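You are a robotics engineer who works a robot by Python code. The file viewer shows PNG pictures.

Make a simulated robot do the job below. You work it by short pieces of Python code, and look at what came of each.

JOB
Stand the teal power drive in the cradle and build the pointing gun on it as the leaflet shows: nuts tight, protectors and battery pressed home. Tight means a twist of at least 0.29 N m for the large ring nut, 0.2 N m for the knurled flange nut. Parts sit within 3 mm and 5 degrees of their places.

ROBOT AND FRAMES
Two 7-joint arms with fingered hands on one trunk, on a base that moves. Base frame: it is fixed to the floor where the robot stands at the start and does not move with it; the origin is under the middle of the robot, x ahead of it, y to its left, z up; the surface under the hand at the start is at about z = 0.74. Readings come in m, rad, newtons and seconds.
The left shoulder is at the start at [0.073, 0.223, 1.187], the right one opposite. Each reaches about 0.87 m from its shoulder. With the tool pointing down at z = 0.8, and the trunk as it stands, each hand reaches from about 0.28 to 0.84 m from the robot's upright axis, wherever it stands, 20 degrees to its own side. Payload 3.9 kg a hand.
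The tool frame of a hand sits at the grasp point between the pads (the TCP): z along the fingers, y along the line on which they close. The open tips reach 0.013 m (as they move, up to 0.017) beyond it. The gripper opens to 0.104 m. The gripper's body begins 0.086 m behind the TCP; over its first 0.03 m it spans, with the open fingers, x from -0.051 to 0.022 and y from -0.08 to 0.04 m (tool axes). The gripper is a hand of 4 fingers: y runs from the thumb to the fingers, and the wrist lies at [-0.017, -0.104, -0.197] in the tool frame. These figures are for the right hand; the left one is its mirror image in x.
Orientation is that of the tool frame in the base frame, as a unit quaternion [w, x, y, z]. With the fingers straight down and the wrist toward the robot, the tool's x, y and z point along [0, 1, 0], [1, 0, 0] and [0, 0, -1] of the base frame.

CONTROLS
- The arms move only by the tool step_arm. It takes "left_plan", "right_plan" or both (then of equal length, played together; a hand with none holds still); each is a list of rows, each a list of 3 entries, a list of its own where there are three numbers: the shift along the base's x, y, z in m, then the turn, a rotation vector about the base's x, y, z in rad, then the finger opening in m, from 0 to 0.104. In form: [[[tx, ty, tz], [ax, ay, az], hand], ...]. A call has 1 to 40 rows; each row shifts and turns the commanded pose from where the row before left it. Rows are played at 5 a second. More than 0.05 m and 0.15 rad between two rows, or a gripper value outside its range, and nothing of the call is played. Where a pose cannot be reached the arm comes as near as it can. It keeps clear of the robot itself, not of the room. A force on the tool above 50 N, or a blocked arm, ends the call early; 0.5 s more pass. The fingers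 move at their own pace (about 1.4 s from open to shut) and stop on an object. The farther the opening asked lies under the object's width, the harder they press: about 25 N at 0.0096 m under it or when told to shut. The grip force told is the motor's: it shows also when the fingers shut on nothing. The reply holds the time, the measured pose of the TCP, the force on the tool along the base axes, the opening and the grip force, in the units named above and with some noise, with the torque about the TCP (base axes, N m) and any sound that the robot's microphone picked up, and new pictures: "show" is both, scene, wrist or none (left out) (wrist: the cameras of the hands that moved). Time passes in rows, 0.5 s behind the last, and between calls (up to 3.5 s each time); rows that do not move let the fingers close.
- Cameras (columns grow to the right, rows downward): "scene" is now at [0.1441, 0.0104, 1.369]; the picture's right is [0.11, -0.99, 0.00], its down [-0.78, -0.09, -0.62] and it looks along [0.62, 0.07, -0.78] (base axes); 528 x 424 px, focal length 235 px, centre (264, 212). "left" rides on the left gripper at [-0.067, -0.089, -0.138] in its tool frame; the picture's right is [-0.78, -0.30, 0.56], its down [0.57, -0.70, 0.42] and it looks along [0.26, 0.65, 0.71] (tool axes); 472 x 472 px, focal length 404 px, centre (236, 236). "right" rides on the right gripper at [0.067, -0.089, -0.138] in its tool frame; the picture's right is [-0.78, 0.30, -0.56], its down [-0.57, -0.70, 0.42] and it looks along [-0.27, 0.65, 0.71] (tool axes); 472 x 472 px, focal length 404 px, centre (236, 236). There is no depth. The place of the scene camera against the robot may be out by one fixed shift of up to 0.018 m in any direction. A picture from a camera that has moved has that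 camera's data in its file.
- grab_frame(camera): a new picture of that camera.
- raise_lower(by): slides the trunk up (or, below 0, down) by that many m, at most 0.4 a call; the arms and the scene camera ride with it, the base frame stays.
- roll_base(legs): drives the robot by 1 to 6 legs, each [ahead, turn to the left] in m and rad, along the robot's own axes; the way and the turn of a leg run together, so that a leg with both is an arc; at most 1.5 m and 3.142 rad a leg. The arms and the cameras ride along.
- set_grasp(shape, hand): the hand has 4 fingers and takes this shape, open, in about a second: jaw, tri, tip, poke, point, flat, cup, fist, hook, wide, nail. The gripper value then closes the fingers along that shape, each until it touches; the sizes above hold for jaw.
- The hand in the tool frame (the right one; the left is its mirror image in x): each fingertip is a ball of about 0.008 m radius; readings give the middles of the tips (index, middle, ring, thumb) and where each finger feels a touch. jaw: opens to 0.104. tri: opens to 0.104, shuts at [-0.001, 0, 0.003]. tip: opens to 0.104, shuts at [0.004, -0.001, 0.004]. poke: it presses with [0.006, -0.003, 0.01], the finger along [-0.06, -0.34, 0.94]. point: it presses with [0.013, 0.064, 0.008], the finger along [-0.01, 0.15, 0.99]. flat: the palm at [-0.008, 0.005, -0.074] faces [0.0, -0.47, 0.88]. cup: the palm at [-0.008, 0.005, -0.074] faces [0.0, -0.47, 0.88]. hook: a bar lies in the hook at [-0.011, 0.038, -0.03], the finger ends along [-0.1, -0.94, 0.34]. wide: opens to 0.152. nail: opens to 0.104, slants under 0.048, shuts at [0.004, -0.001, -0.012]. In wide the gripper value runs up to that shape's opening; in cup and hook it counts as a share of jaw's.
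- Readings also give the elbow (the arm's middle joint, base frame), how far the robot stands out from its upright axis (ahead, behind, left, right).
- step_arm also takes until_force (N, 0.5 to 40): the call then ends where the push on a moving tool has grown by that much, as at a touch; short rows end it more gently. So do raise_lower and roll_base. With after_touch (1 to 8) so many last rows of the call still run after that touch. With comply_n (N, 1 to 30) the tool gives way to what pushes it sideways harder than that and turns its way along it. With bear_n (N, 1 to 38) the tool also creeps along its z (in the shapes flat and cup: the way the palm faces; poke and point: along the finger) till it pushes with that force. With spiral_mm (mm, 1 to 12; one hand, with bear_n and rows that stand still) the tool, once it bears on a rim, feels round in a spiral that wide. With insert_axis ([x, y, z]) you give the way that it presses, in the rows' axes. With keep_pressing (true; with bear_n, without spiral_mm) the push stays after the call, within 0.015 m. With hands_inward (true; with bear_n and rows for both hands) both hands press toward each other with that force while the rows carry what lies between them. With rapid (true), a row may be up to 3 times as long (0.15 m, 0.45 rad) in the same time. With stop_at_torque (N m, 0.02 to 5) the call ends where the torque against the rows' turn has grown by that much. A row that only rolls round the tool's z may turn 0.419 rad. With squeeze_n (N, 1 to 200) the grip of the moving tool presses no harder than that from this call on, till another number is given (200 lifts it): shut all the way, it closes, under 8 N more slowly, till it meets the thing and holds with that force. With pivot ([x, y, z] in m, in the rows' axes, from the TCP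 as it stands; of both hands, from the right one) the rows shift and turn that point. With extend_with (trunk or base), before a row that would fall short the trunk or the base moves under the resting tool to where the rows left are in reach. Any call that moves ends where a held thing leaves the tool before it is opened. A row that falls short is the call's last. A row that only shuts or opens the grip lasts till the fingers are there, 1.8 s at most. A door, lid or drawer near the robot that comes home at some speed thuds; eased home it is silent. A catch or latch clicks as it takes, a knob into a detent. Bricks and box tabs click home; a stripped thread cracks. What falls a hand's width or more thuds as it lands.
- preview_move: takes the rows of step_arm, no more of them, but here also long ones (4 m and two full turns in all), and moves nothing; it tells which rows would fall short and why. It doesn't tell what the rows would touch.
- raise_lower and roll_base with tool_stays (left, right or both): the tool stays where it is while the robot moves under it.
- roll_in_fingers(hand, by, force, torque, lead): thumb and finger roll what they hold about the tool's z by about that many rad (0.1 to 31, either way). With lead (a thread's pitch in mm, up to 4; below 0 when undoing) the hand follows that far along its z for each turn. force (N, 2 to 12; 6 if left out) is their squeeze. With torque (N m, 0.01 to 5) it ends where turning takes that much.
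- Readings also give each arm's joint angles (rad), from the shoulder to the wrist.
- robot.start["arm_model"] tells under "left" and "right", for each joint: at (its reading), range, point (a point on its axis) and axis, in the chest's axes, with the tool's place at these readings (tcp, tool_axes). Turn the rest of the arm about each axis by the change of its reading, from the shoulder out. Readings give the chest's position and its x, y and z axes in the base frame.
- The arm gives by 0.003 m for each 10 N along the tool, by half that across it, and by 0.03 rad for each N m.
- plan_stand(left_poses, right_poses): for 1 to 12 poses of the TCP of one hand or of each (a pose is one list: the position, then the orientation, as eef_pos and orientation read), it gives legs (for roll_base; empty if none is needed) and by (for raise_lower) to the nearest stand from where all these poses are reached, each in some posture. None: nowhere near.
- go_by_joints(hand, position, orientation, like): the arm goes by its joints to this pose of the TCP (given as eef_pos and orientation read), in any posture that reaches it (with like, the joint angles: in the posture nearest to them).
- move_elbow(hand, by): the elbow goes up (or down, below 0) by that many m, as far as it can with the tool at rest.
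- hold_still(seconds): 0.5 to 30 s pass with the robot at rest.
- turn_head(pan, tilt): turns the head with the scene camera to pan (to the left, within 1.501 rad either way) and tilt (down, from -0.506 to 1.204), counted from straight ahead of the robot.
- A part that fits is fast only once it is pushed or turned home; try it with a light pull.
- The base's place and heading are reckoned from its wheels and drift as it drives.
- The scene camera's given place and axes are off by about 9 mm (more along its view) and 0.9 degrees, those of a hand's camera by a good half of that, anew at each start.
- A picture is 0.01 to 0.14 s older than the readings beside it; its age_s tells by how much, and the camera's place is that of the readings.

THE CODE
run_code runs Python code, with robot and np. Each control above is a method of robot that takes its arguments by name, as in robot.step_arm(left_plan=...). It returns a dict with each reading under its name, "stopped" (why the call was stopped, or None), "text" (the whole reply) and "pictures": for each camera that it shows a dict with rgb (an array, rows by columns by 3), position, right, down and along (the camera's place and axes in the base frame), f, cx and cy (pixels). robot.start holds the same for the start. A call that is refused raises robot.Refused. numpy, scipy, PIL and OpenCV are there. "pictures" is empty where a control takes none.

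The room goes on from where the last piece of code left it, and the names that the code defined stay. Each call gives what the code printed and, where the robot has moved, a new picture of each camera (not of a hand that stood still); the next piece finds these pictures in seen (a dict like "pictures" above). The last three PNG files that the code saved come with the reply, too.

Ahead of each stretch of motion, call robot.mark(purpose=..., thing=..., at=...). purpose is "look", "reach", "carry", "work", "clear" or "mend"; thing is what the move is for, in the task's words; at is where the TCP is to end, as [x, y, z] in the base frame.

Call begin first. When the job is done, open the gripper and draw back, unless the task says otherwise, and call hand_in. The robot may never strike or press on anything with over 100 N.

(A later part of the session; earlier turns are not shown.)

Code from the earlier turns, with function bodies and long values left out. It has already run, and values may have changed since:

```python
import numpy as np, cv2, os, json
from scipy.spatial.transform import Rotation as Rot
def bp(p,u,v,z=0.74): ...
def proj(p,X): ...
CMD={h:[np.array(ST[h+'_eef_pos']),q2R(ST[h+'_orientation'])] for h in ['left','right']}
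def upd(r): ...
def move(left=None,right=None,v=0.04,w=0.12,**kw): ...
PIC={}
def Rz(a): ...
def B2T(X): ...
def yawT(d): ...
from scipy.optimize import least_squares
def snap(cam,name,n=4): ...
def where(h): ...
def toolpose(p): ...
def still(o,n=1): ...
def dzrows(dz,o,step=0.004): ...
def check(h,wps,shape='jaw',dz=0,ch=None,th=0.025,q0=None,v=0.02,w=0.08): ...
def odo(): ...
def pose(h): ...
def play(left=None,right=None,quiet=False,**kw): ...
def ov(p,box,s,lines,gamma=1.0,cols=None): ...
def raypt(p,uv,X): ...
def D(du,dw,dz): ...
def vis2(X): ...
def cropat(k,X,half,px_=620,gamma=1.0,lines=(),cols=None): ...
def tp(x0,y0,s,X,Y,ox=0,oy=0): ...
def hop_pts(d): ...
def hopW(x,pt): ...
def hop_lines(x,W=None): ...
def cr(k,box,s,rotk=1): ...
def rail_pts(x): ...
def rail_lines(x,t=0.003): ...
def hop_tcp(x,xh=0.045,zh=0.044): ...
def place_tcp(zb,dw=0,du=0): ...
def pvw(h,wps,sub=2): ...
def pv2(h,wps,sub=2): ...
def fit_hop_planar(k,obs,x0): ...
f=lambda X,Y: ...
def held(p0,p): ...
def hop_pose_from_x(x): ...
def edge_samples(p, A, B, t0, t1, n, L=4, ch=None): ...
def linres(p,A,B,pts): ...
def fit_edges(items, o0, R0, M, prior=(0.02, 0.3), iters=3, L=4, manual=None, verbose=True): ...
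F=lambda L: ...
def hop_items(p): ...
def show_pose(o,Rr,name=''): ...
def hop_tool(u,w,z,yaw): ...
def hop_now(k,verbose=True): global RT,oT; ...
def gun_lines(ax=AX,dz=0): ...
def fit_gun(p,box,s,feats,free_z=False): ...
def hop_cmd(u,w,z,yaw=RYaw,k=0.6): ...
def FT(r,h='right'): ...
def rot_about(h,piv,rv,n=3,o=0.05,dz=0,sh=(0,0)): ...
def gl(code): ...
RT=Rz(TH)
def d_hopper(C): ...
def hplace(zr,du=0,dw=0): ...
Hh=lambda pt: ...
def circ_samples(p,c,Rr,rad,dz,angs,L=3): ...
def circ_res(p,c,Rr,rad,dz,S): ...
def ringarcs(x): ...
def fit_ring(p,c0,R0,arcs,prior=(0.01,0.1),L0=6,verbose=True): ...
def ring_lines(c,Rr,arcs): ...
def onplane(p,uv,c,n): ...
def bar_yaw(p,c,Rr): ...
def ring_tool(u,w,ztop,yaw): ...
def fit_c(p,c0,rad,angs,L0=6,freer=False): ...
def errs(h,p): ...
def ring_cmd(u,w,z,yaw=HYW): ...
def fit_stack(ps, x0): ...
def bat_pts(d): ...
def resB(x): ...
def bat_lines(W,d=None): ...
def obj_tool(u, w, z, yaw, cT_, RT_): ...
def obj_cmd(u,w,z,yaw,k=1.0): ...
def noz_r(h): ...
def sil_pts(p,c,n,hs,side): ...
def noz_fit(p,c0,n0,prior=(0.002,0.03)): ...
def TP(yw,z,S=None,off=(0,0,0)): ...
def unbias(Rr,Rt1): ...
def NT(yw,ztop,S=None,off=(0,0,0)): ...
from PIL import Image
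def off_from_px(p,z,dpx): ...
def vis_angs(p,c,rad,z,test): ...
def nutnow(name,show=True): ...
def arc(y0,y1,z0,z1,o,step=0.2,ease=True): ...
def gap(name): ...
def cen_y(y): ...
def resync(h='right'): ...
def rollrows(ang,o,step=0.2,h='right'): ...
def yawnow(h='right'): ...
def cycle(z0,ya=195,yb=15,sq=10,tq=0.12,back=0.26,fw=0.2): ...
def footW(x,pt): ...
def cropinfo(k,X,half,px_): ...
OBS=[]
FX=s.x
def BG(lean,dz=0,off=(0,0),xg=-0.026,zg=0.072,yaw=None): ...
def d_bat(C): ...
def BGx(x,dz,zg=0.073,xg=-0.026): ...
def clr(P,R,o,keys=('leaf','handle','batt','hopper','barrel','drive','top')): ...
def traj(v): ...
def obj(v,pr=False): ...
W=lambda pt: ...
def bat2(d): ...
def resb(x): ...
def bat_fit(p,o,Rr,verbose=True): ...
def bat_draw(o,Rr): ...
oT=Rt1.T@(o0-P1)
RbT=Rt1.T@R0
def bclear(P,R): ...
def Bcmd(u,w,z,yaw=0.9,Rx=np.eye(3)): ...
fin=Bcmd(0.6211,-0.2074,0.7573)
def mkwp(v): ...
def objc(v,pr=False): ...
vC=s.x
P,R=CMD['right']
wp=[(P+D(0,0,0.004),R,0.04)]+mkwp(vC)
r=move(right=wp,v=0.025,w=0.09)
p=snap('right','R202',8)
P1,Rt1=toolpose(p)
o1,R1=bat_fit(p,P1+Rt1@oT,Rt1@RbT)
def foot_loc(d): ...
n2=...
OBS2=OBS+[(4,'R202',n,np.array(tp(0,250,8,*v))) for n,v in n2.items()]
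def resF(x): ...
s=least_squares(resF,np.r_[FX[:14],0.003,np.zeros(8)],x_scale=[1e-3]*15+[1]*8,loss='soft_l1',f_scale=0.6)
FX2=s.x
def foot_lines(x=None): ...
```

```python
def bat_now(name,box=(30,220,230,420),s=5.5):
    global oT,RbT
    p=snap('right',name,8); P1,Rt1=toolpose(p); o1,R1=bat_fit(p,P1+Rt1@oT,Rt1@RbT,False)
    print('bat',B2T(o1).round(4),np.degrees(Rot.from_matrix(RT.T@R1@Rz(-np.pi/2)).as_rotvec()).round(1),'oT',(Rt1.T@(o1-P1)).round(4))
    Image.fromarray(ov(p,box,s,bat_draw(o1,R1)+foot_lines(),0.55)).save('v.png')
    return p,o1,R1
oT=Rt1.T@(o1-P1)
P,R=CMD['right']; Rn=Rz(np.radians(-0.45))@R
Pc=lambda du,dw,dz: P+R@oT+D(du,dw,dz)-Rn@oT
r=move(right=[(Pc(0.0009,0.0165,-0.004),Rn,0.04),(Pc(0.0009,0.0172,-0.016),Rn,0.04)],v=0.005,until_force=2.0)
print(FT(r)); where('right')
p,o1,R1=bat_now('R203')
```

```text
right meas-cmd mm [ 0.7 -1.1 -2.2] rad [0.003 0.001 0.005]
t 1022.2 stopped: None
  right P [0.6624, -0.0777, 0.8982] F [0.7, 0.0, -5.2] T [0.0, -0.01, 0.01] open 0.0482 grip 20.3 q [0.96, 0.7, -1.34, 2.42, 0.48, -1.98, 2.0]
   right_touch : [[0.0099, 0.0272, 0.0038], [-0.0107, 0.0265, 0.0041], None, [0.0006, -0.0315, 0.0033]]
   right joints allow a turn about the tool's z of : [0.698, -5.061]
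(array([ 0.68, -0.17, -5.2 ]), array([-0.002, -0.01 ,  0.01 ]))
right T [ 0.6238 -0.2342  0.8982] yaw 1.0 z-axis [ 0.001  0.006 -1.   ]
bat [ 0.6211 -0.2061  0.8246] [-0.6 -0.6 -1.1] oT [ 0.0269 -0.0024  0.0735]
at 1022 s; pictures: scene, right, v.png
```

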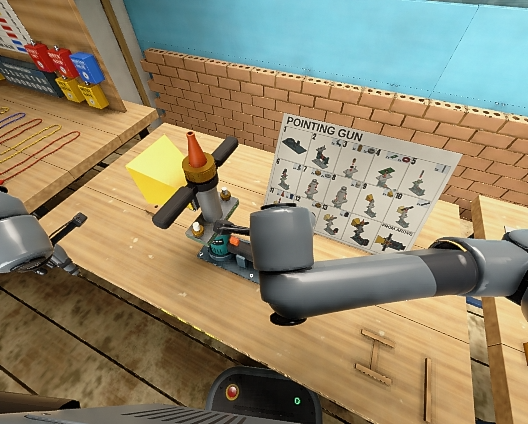

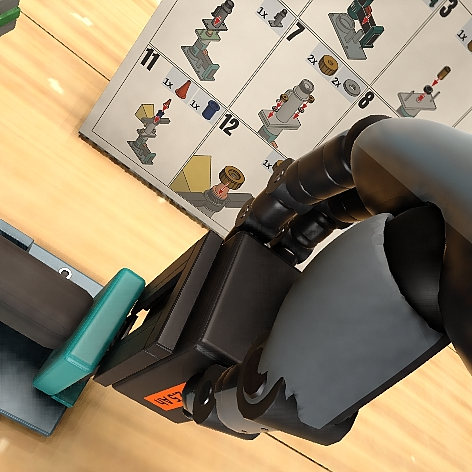

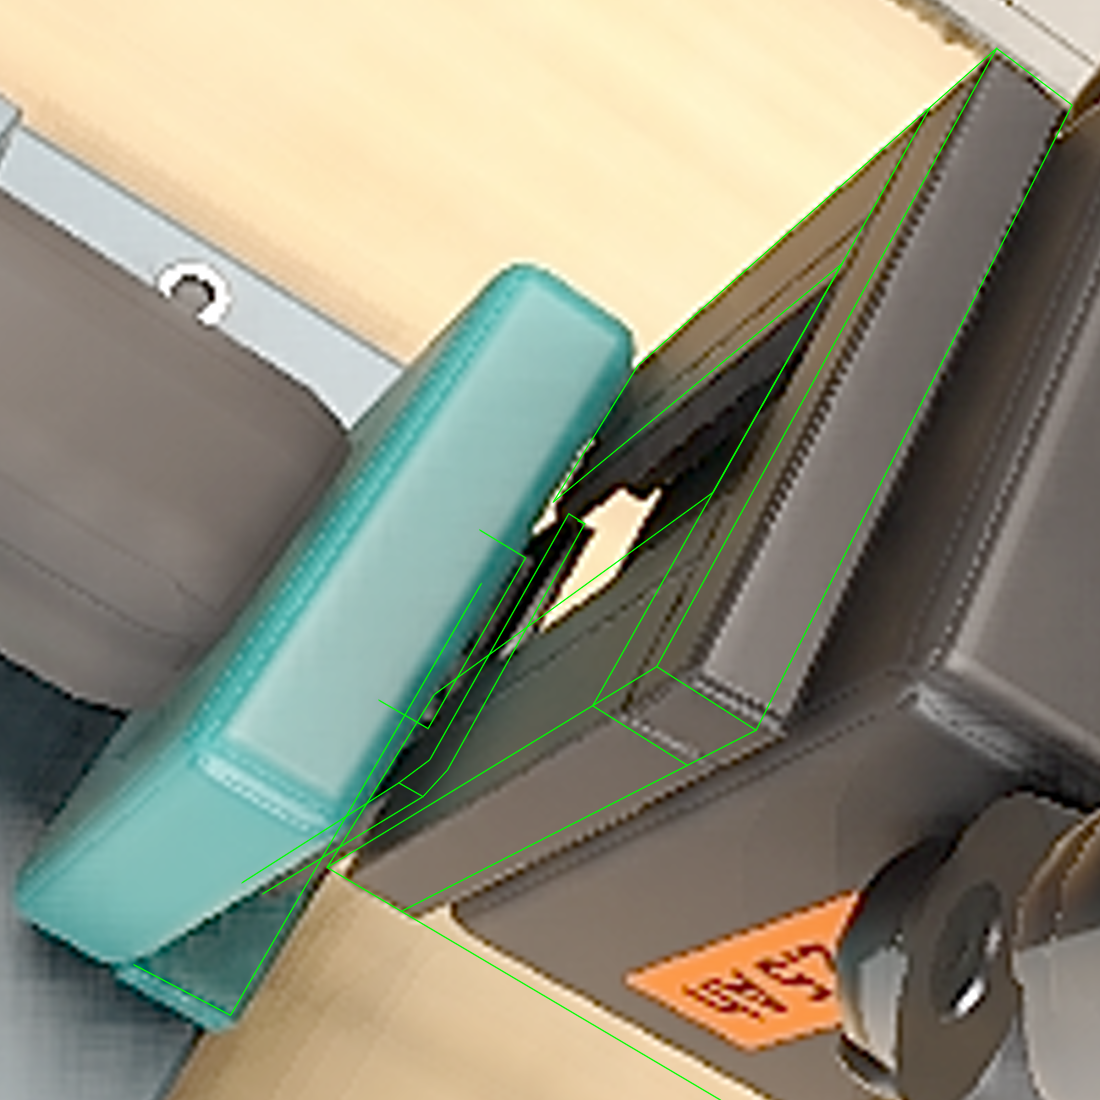

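```python
def bat_now(name,box=(60,270,170,400),s=9,new=True):
    p=snap('right',name,8) if new else PIC[name]; P1,Rt1=toolpose(p); o1,R1=P1+Rt1@oT,Rt1@RbT
    print('bat',B2T(o1).round(4),np.degrees(Rot.from_matrix(RT.T@R1@Rz(-np.pi/2)).as_rotvec()).round(1))
    Lb,Lf_=bat_draw(o1,R1),foot_lines()
    Image.fromarray(np.hstack([ov(p,box,s,[],0.5),ov(p,box,s,Lb+Lf_,0.5,[(0,255,0)]*len(Lb)+[(255,0,255)]*len(Lf_))])).save('v.png')
    return p,o1,R1
p,o1,R1=bat_now('R203',new=False)
```

```text
bat [ 0.6213 -0.207   0.8228] [0.2 0.  0.7]
at 1022 s; pictures: v.png
```

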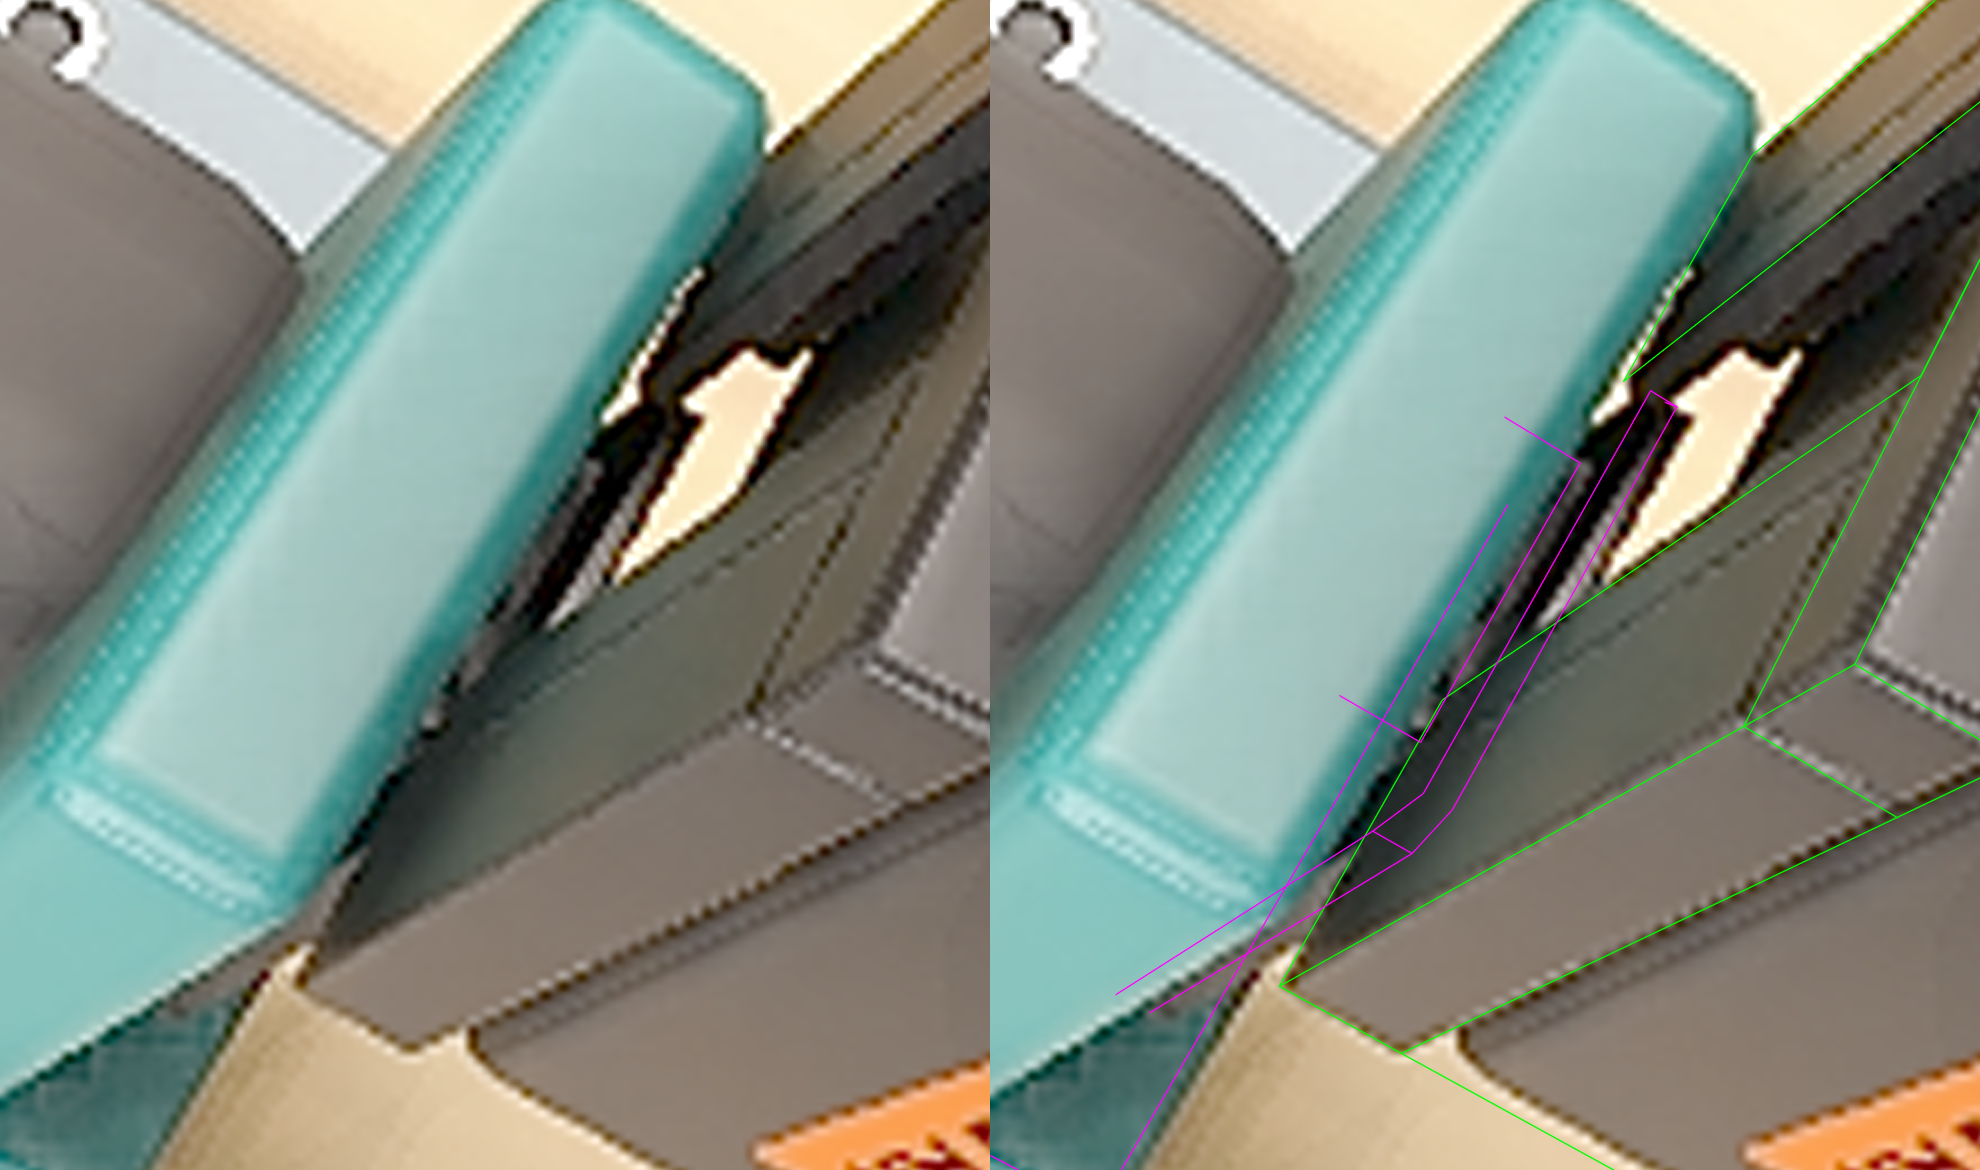

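```python
robot.mark(purpose='work',thing='battery',at=(CMD['right'][0]+D(0,0.001,-0.067)).tolist())
rows=[[D(-0.0001,0.0010,-0.001).tolist(),[0,0,0],0.04]]+dzrows(-0.014,0.04,0.002)+dzrows(-0.056,0.04,0.004)
r=play(right=rows,until_force=3.0)
print(FT(r)); where('right')
p,o1,R1=bat_now('R204',(40,200,240,420),4.8)
```

```text
right meas-cmd mm [ 1.4  1.7 61. ] rad [0.004 0.002 0.003]
t 1024.0 stopped: stopped in row 7 (right hand): the force on the tool changed by as much as was asked; the commanded pose now lies on the row's line, as far along as the tool got
  right P [0.6627, -0.0739, 0.8904] F [1.0, -0.8, -5.5] T [-0.01, 0.03, -0.1] open 0.0482 grip 20.1 q [0.95, 0.7, -1.35, 2.4, 0.46, -1.97, 2.0]
   right_touch : [[0.0097, 0.0269, 0.0043], [-0.0112, 0.0275, 0.0037], None, [0.0003, -0.031, 0.0027]]
   right joints allow a turn about the tool's z of : [0.698, -5.061]
   stopped in row 7 (right hand) : the force on the tool changed by as much as was asked; the commanded pose now lies on the row's line, as far along as the tool got
(array([ 0.78, -1.01, -5.5 ]), array([-0.003,  0.032, -0.1  ]))
right T [ 0.625  -0.2306  0.8904] yaw 0.9 z-axis [-0.001  0.007 -1.   ]
bat [ 0.6217 -0.2044  0.8154] [0.2 0.1 0.6]
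at 1024 s; pictures: scene, right, v.png
```

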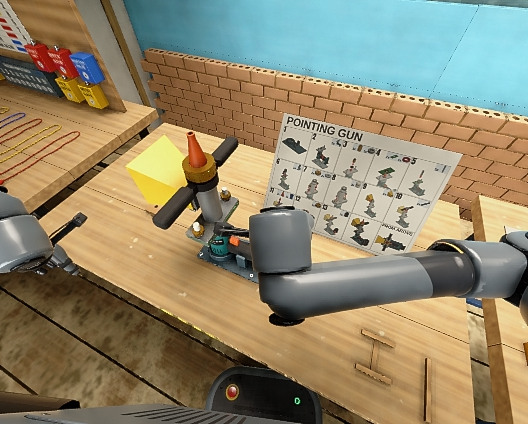

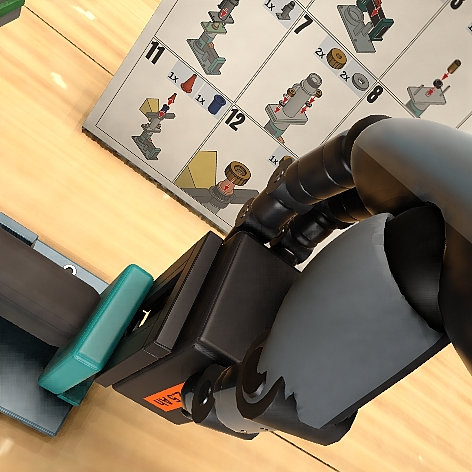

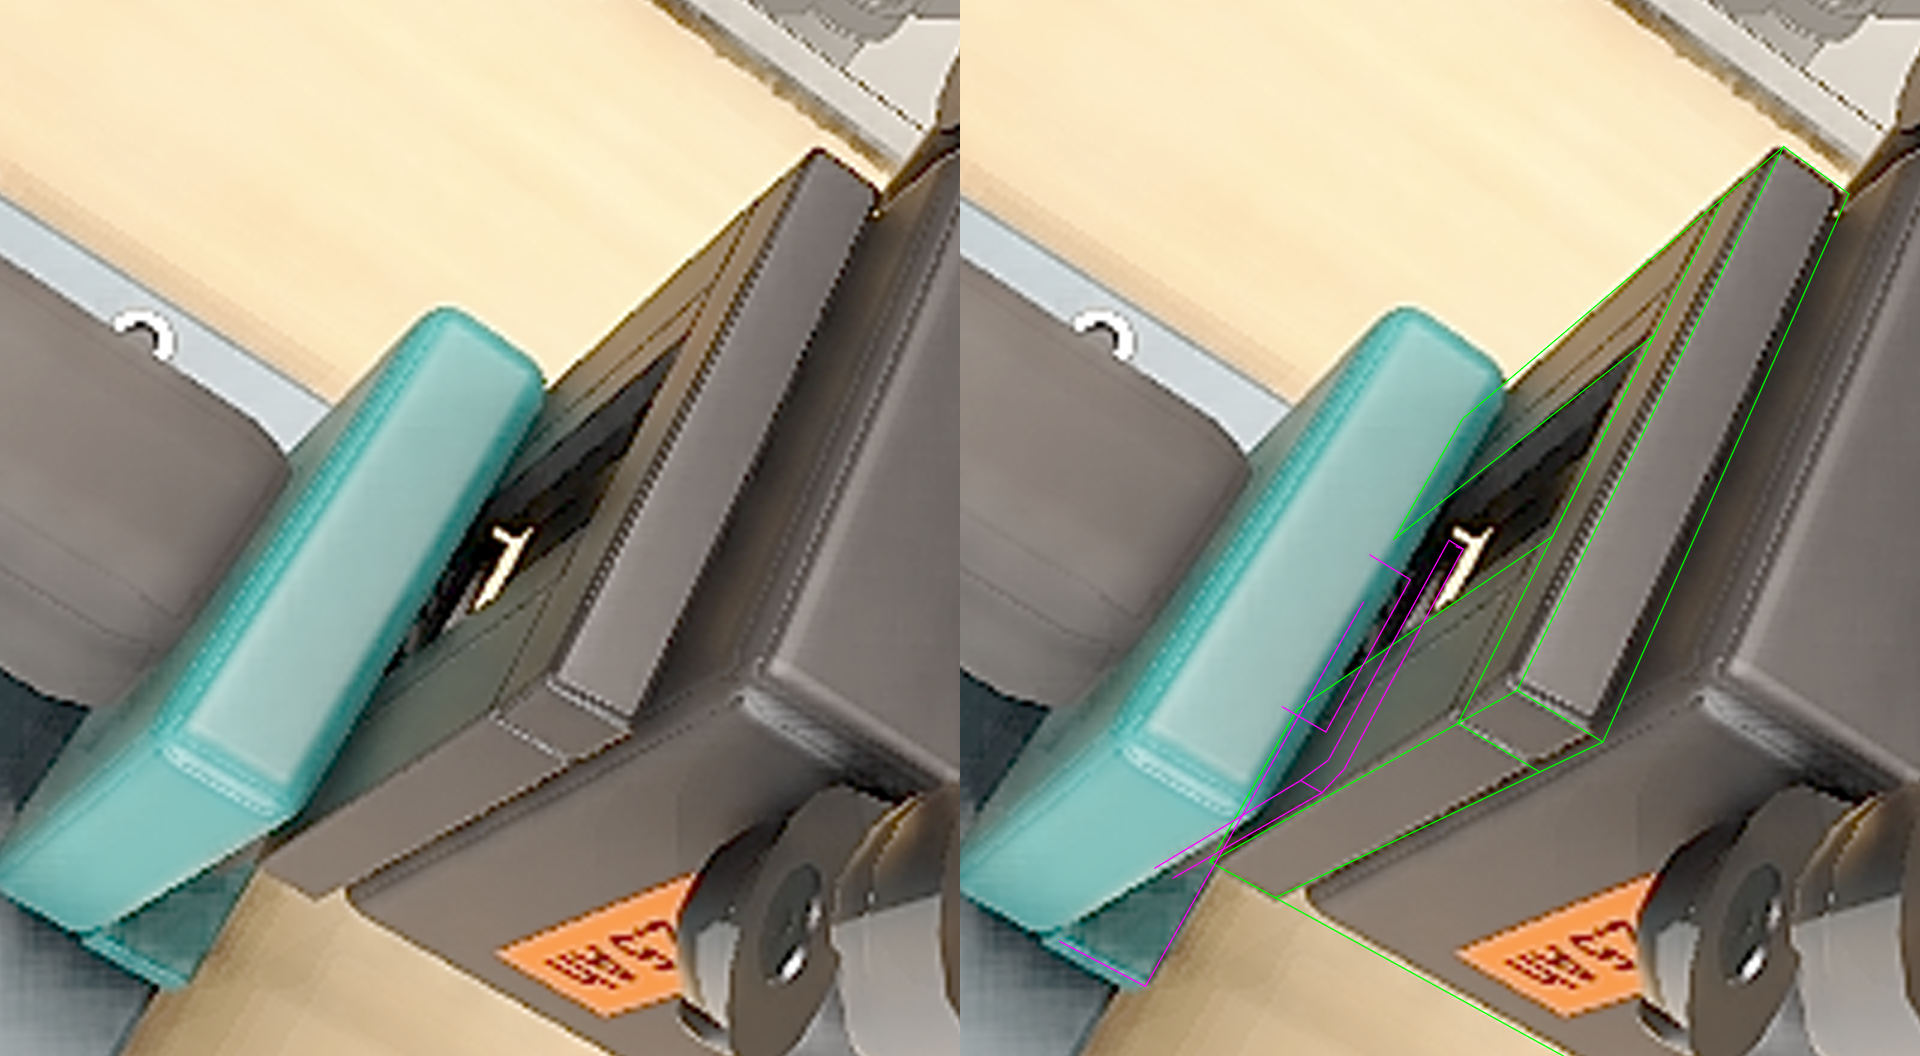

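```python
rows=[[D(0.0,-0.0007,-0.001).tolist(),[0,0,0],0.04]]+dzrows(-0.010,0.04,0.002)+dzrows(-0.052,0.04,0.004)
r=play(right=rows,until_force=4.0)
print(FT(r)); where('right')
p,o1,R1=bat_now('R205',(40,200,240,420),4.8)
```

```text
right meas-cmd mm [-1.2 -0.9  7.3] rad [ 0.    -0.003 -0.   ]
t 1028.5 stopped: stopped in row 19 (right hand): the force on the tool changed by as much as was asked; the commanded pose now lies on the row's line, as far along as the tool got
  right P [0.6617, -0.0755, 0.8347] F [-0.8, -0.3, -3.2] T [0.01, -0.05, -0.02] open 0.0481 grip 20.8 q [0.89, 0.7, -1.48, 2.31, 0.33, -1.86, 2.03]
   right_touch : [[0.0095, 0.0266, 0.0035], [-0.0104, 0.0271, 0.0034], None, [-0.0007, -0.0312, 0.0031]]
   right joints allow a turn about the tool's z of : [0.698, -1.745]
   stopped in row 19 (right hand) : the force on the tool changed by as much as was asked; the commanded pose now lies on the row's line, as far along as the tool got
(array([-0.85, -0.1 , -3.2 ]), array([-0.002, -0.051, -0.02 ]))
right T [ 0.6236 -0.2319  0.8347] yaw 0.9 z-axis [ 0.002  0.007 -1.   ]
bat [ 0.6208 -0.2055  0.7595] [ 0.2 -0.   0.6]
at 1028 s; pictures: scene, right, v.png
```

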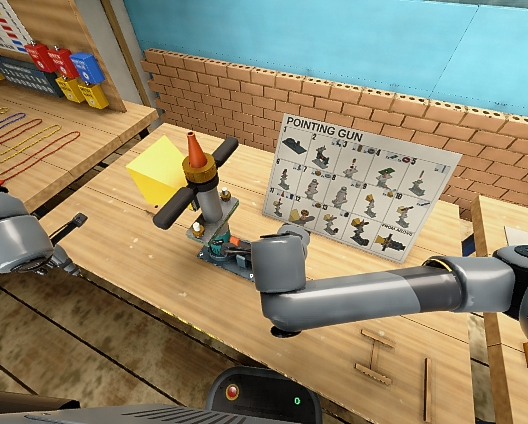

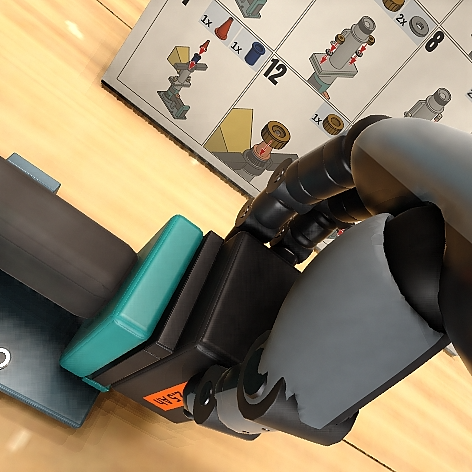

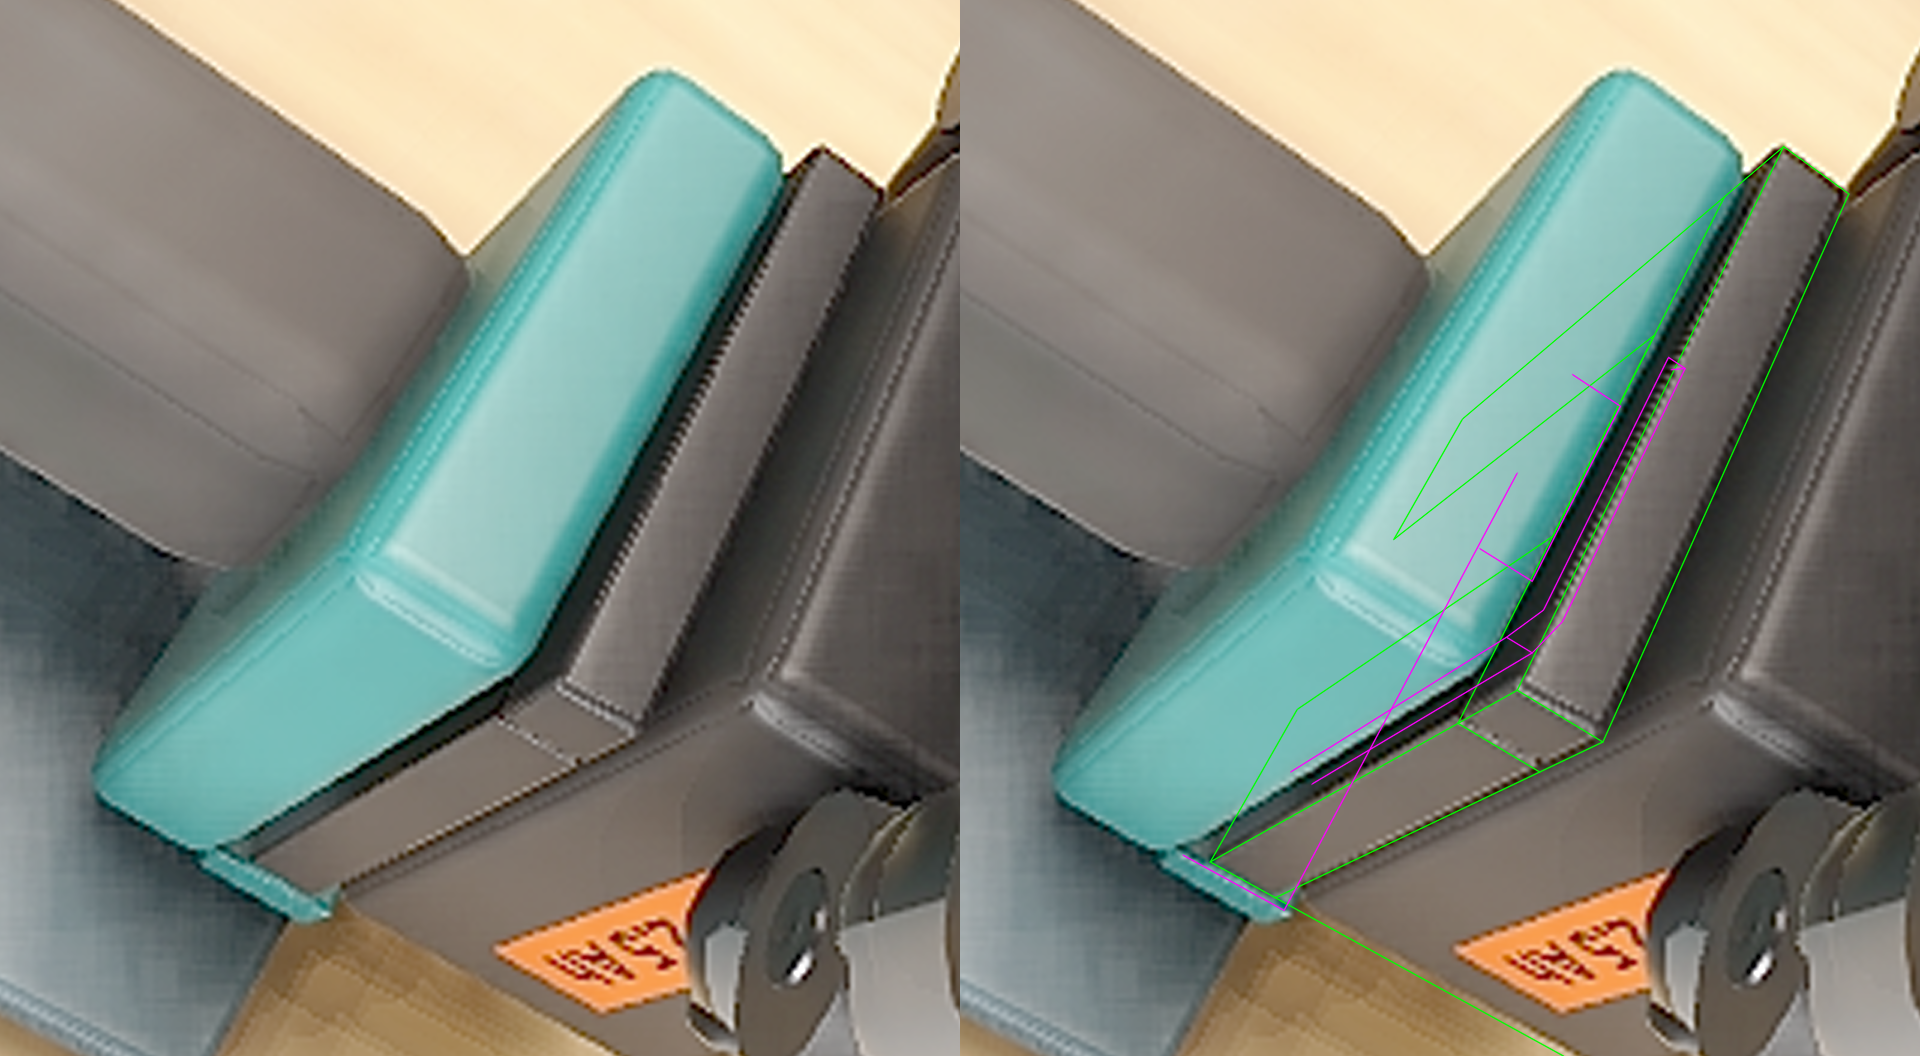

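```python
r=play(right=dzrows(-0.014,0.04,0.001),until_force=18.0)
print(FT(r)); where('right'); print([l for l in r['text'].split('\n') if 'sound' in l.lower()])
p,o1,R1=bat_now('R206',(40,200,240,420),4.8)
```

```text
right meas-cmd mm [ 0.4 -0.1 12.2] rad [ 0.    -0.003 -0.   ]
t 1031.2 stopped: stopped in row 11 (right hand): the force on the tool changed by as much as was asked; the commanded pose now lies on the row's line, as far along as the tool got
  right P [0.6621, -0.0756, 0.8329] F [-0.5, -1.6, -0.7] T [0.03, -0.1, -0.01] open 0.0485 grip 21.7 q [0.89, 0.69, -1.48, 2.31, 0.32, -1.86, 2.02]
   right_touch : [[0.0093, 0.0267, 0.0047], [-0.0104, 0.0257, 0.0043], None, [0.0008, -0.032, 0.0025]]
   right joints allow a turn about the tool's z of : [0.698, -1.745]
   heard : snap
   stopped in row 11 (right hand) : the force on the tool changed by as much as was asked; the commanded pose now lies on the row's line, as far along as the tool got
(array([-0.86, -1.44, -0.7 ]), array([ 0.006, -0.104, -0.01 ]))
right T [ 0.624  -0.2321  0.8329] yaw 0.9 z-axis [ 0.005  0.007 -1.   ]
[]
bat [ 0.6221 -0.2052  0.7577] [ 0.3 -0.2  0.7]
at 1031 s; pictures: scene, v.png
```

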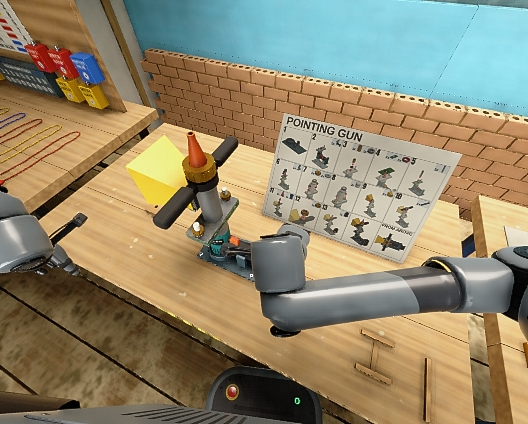

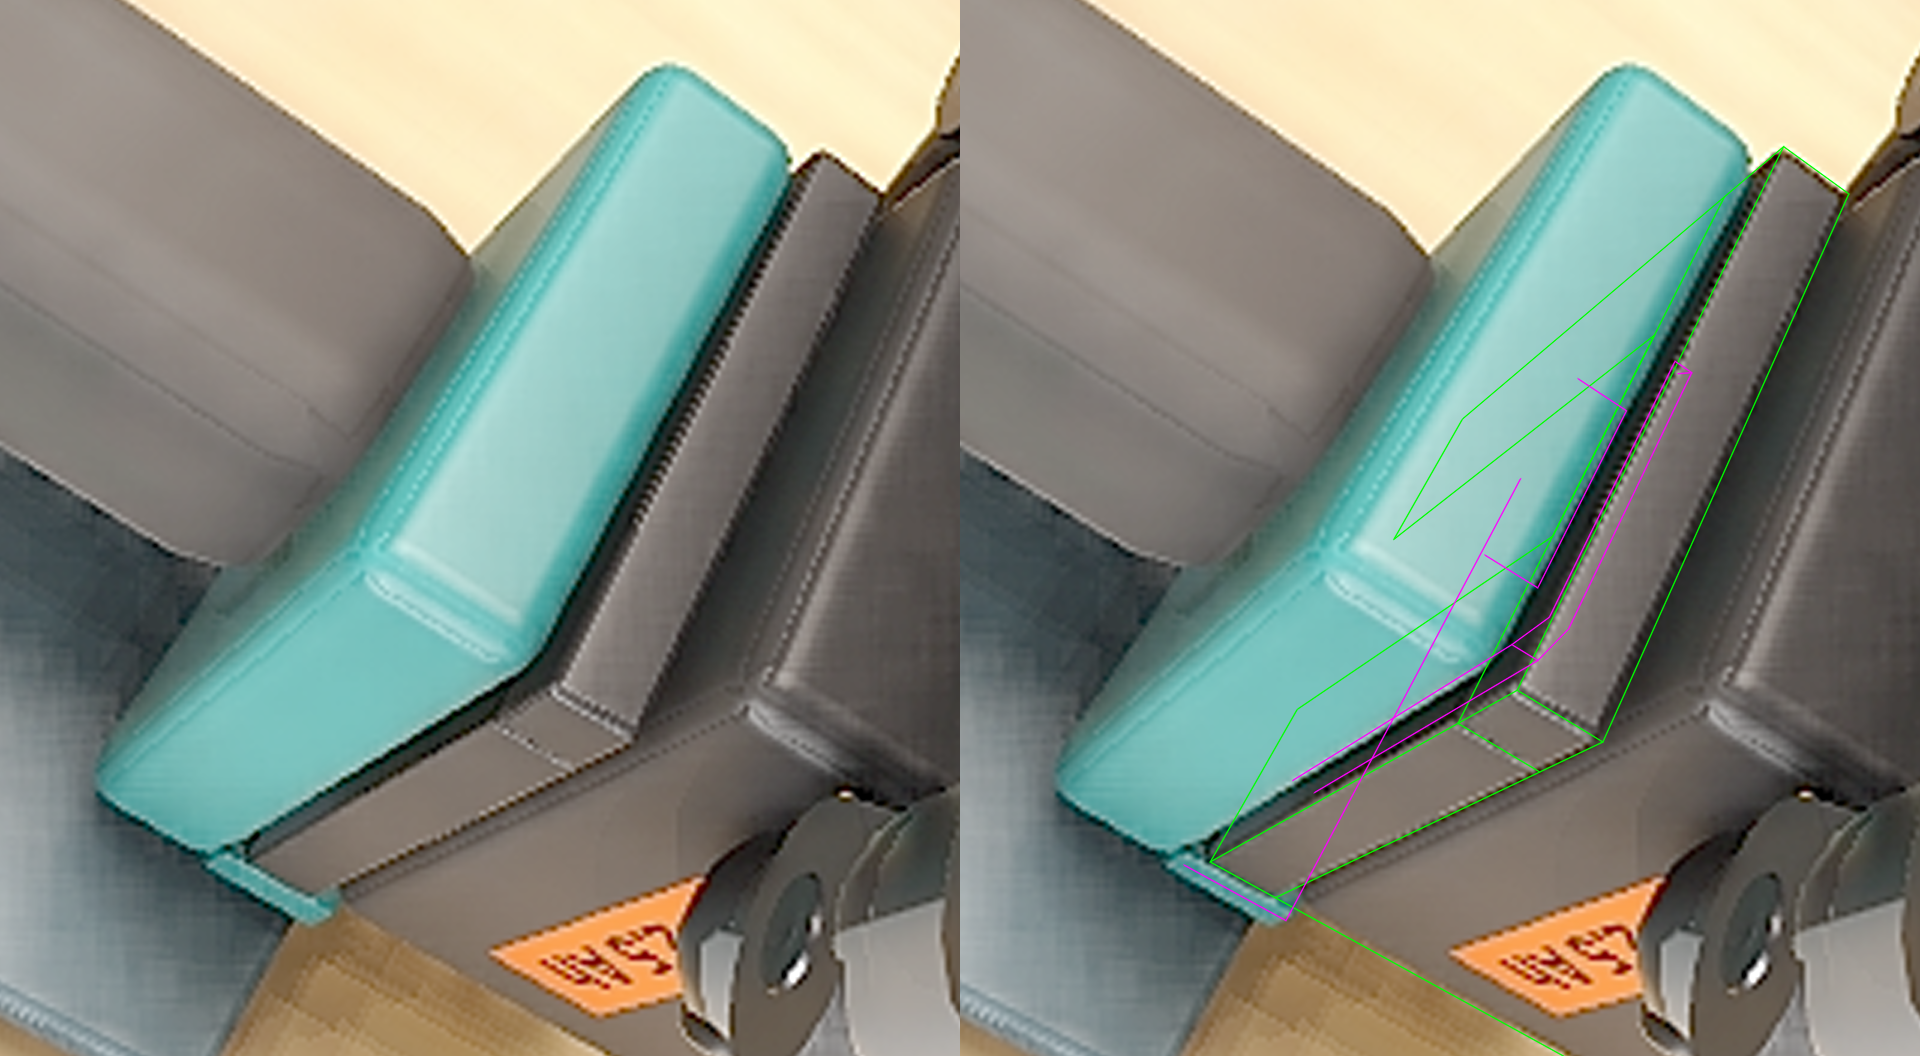

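```python
r=play(right=dzrows(0.006,0.04,0.0005),until_force=6.0)
print(FT(r)); where('right')
p,o1,R1=bat_now('R207',(40,200,240,420),4.8)
Image.fromarray(np.hstack([ov(PIC[k],(60,220,220,410),4,[],0.5) for k in('R205','R206','R207')])).save('v.png')
```

```text
right meas-cmd mm [-0.2 -0.2 -5.5] rad [0.001 0.002 0.002]
t 1033.6 stopped: stopped in row 9 (right hand): the force on the tool changed by as much as was asked; the commanded pose now lies on the row's line, as far along as the tool got
  right P [0.6619, -0.0758, 0.8334] F [1.1, 1.0, -5.0] T [0.02, -0.12, -0.02] open 0.0478 grip 21.3 q [0.88, 0.69, -1.48, 2.31, 0.32, -1.86, 2.02]
   right_touch : [[0.0101, 0.0273, 0.0038], [-0.0107, 0.027, 0.0037], None, [-0.0001, -0.0307, 0.0034]]
   right joints allow a turn about the tool's z of : [0.698, -1.745]
   stopped in row 9 (right hand) : the force on the tool changed by as much as was asked; the commanded pose now lies on the row's line, as far along as the tool got
(array([ 1.3 ,  0.71, -5.  ]), array([-0.009, -0.121, -0.02 ]))
right T [ 0.6237 -0.2323  0.8334] yaw 1.0 z-axis [ 0.004  0.008 -1.   ]
bat [ 0.6217 -0.2056  0.7579] [ 0.2 -0.1  0.7]
at 1034 s; pictures: scene, v.png
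```

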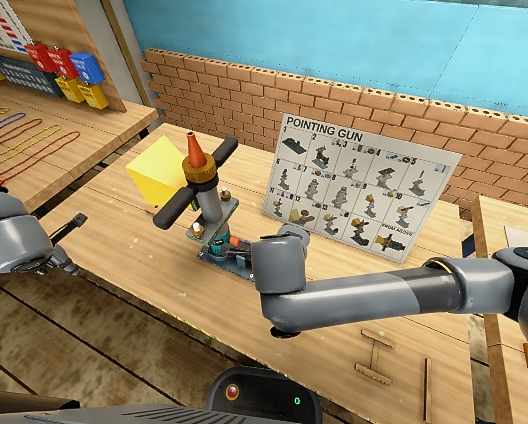

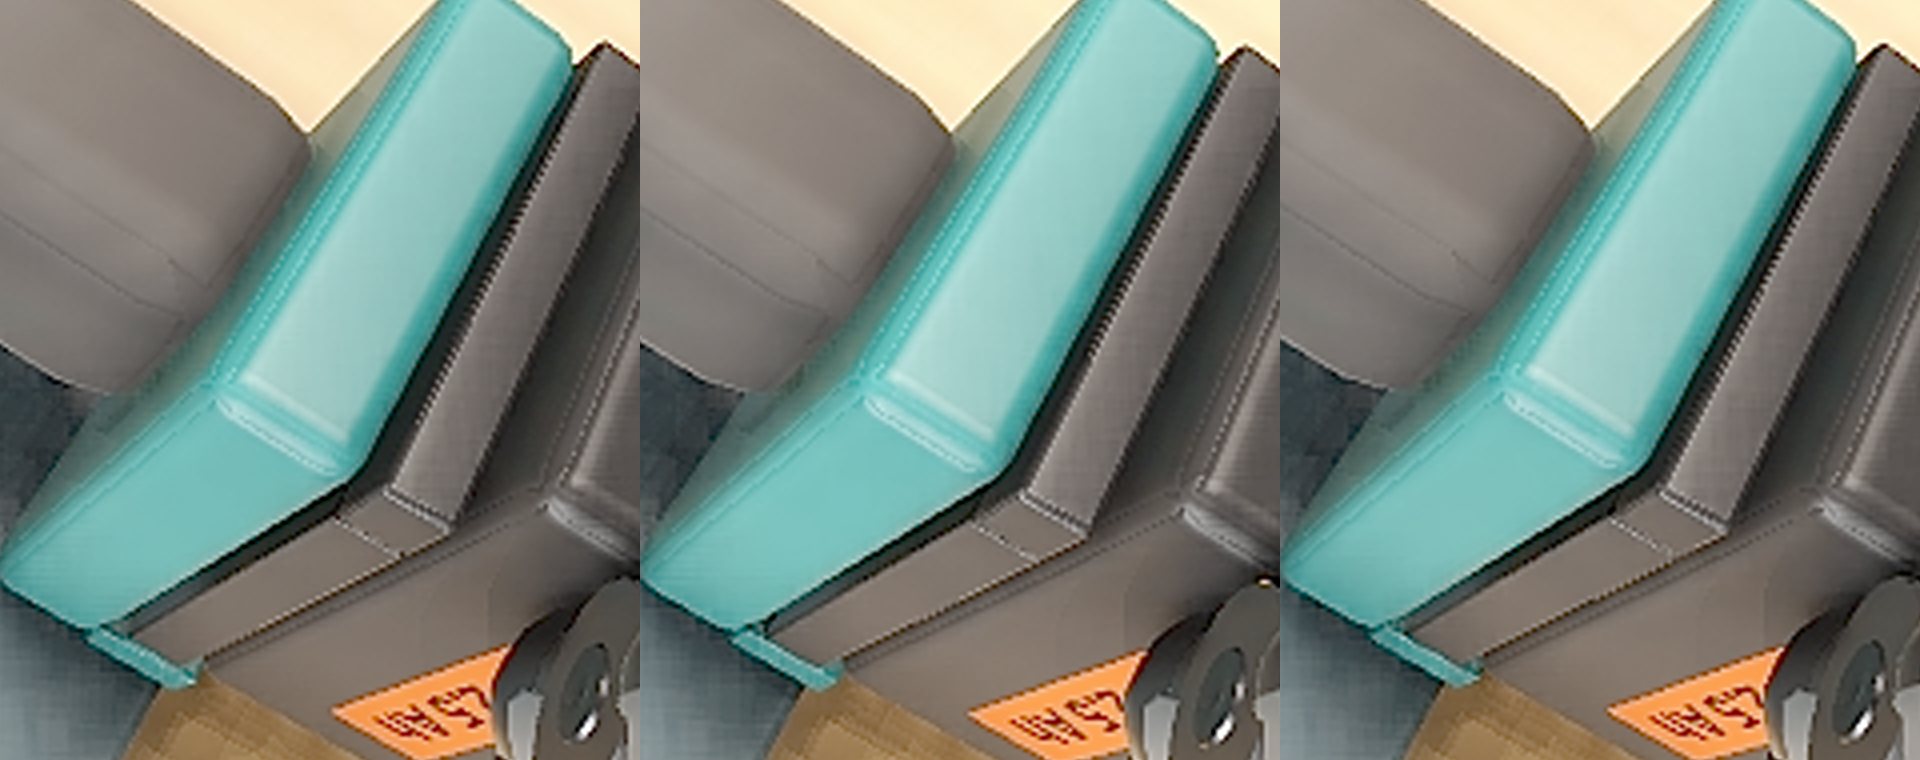

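```python
P,R=CMD['right']
end=(P+D(0.03,-0.06,0.06),yawT(25),0.09)
wp=[(P+D(0,-0.003,0.035),R,0.085),end]
print(check('right',wp,'tri',th=0.03))
robot.mark(purpose='clear',thing='battery',at=(end[0]+[0,0,0.13]).tolist())
r=play(right=[[[0,0,-0.0008],[0,0,0],0.04]]+still(0.08,1),quiet=True); print(FT(r),r['right_opening'],[l for l in r['text'].split('\n') if 'heard' in l])
r=move(right=wp,v=0.025,w=0.1); where('right')
p=snap('right','R208',8)
r=upd(robot.raise_lower(by=0.13)); print(r['stopped'],r['clock'],[l for l in r['text'].split('\n') if 'heard' in l])
for h in('left','right'): CMD[h]=list(pose(h)); where(h)
p2=snap('right','R209',8); s_=snap('scene','S209',8); pl=snap('left','L209',8)
Image.fromarray(np.hstack([ov(p,(0,0,472,472),2,[],0.6),ov(p2,(0,0,472,472),2,[],0.6)])).save('v.png')
Image.fromarray(ov(s_,(120,130,340,330),6,[],0.8)).save('v2.png')
```

```text
right ik 0.0001 q [0.16, 0.52, -0.76, 2.48, 0.02, -1.74, 0.85] clear {'drive': (0.009, [0.659, -0.221, 0.843])}
(np.float64(0.00012225874337872035), {'drive': (0.009, [0.659, -0.221, 0.843])})
(array([ 0.07,  0.29, -0.4 ]), array([0.053, 0.049, 0.03 ])) 0.0818 []
right meas-cmd mm [0.1 1.  1.8] rad [-0.004  0.002 -0.002]
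t 1037.1 stopped: None
  right P [0.7055, -0.1259, 0.8952] F [0.0, 0.0, -0.3] T [-0.04, 0.0, -0.04] open 0.0903 grip 0.0 q [0.27, 0.71, -0.83, 2.51, 0.15, -1.71, 1.03]
   right joints allow a turn about the tool's z of : [0.349, -4.538]
right T [ 0.6541 -0.2913  0.8952] yaw 24.9 z-axis [-0.003 -0.003 -1.   ]
None 1039.2 []
left T [0.3986 0.2407 0.9376] yaw 90.2 z-axis [-0.002 -0.004 -1.   ]
right T [ 0.6542 -0.2926  1.0232] yaw 24.7 z-axis [-0.003 -0.003 -1.   ]
at 1039 s; pictures: scene, right, left, v.png, v2.png
```

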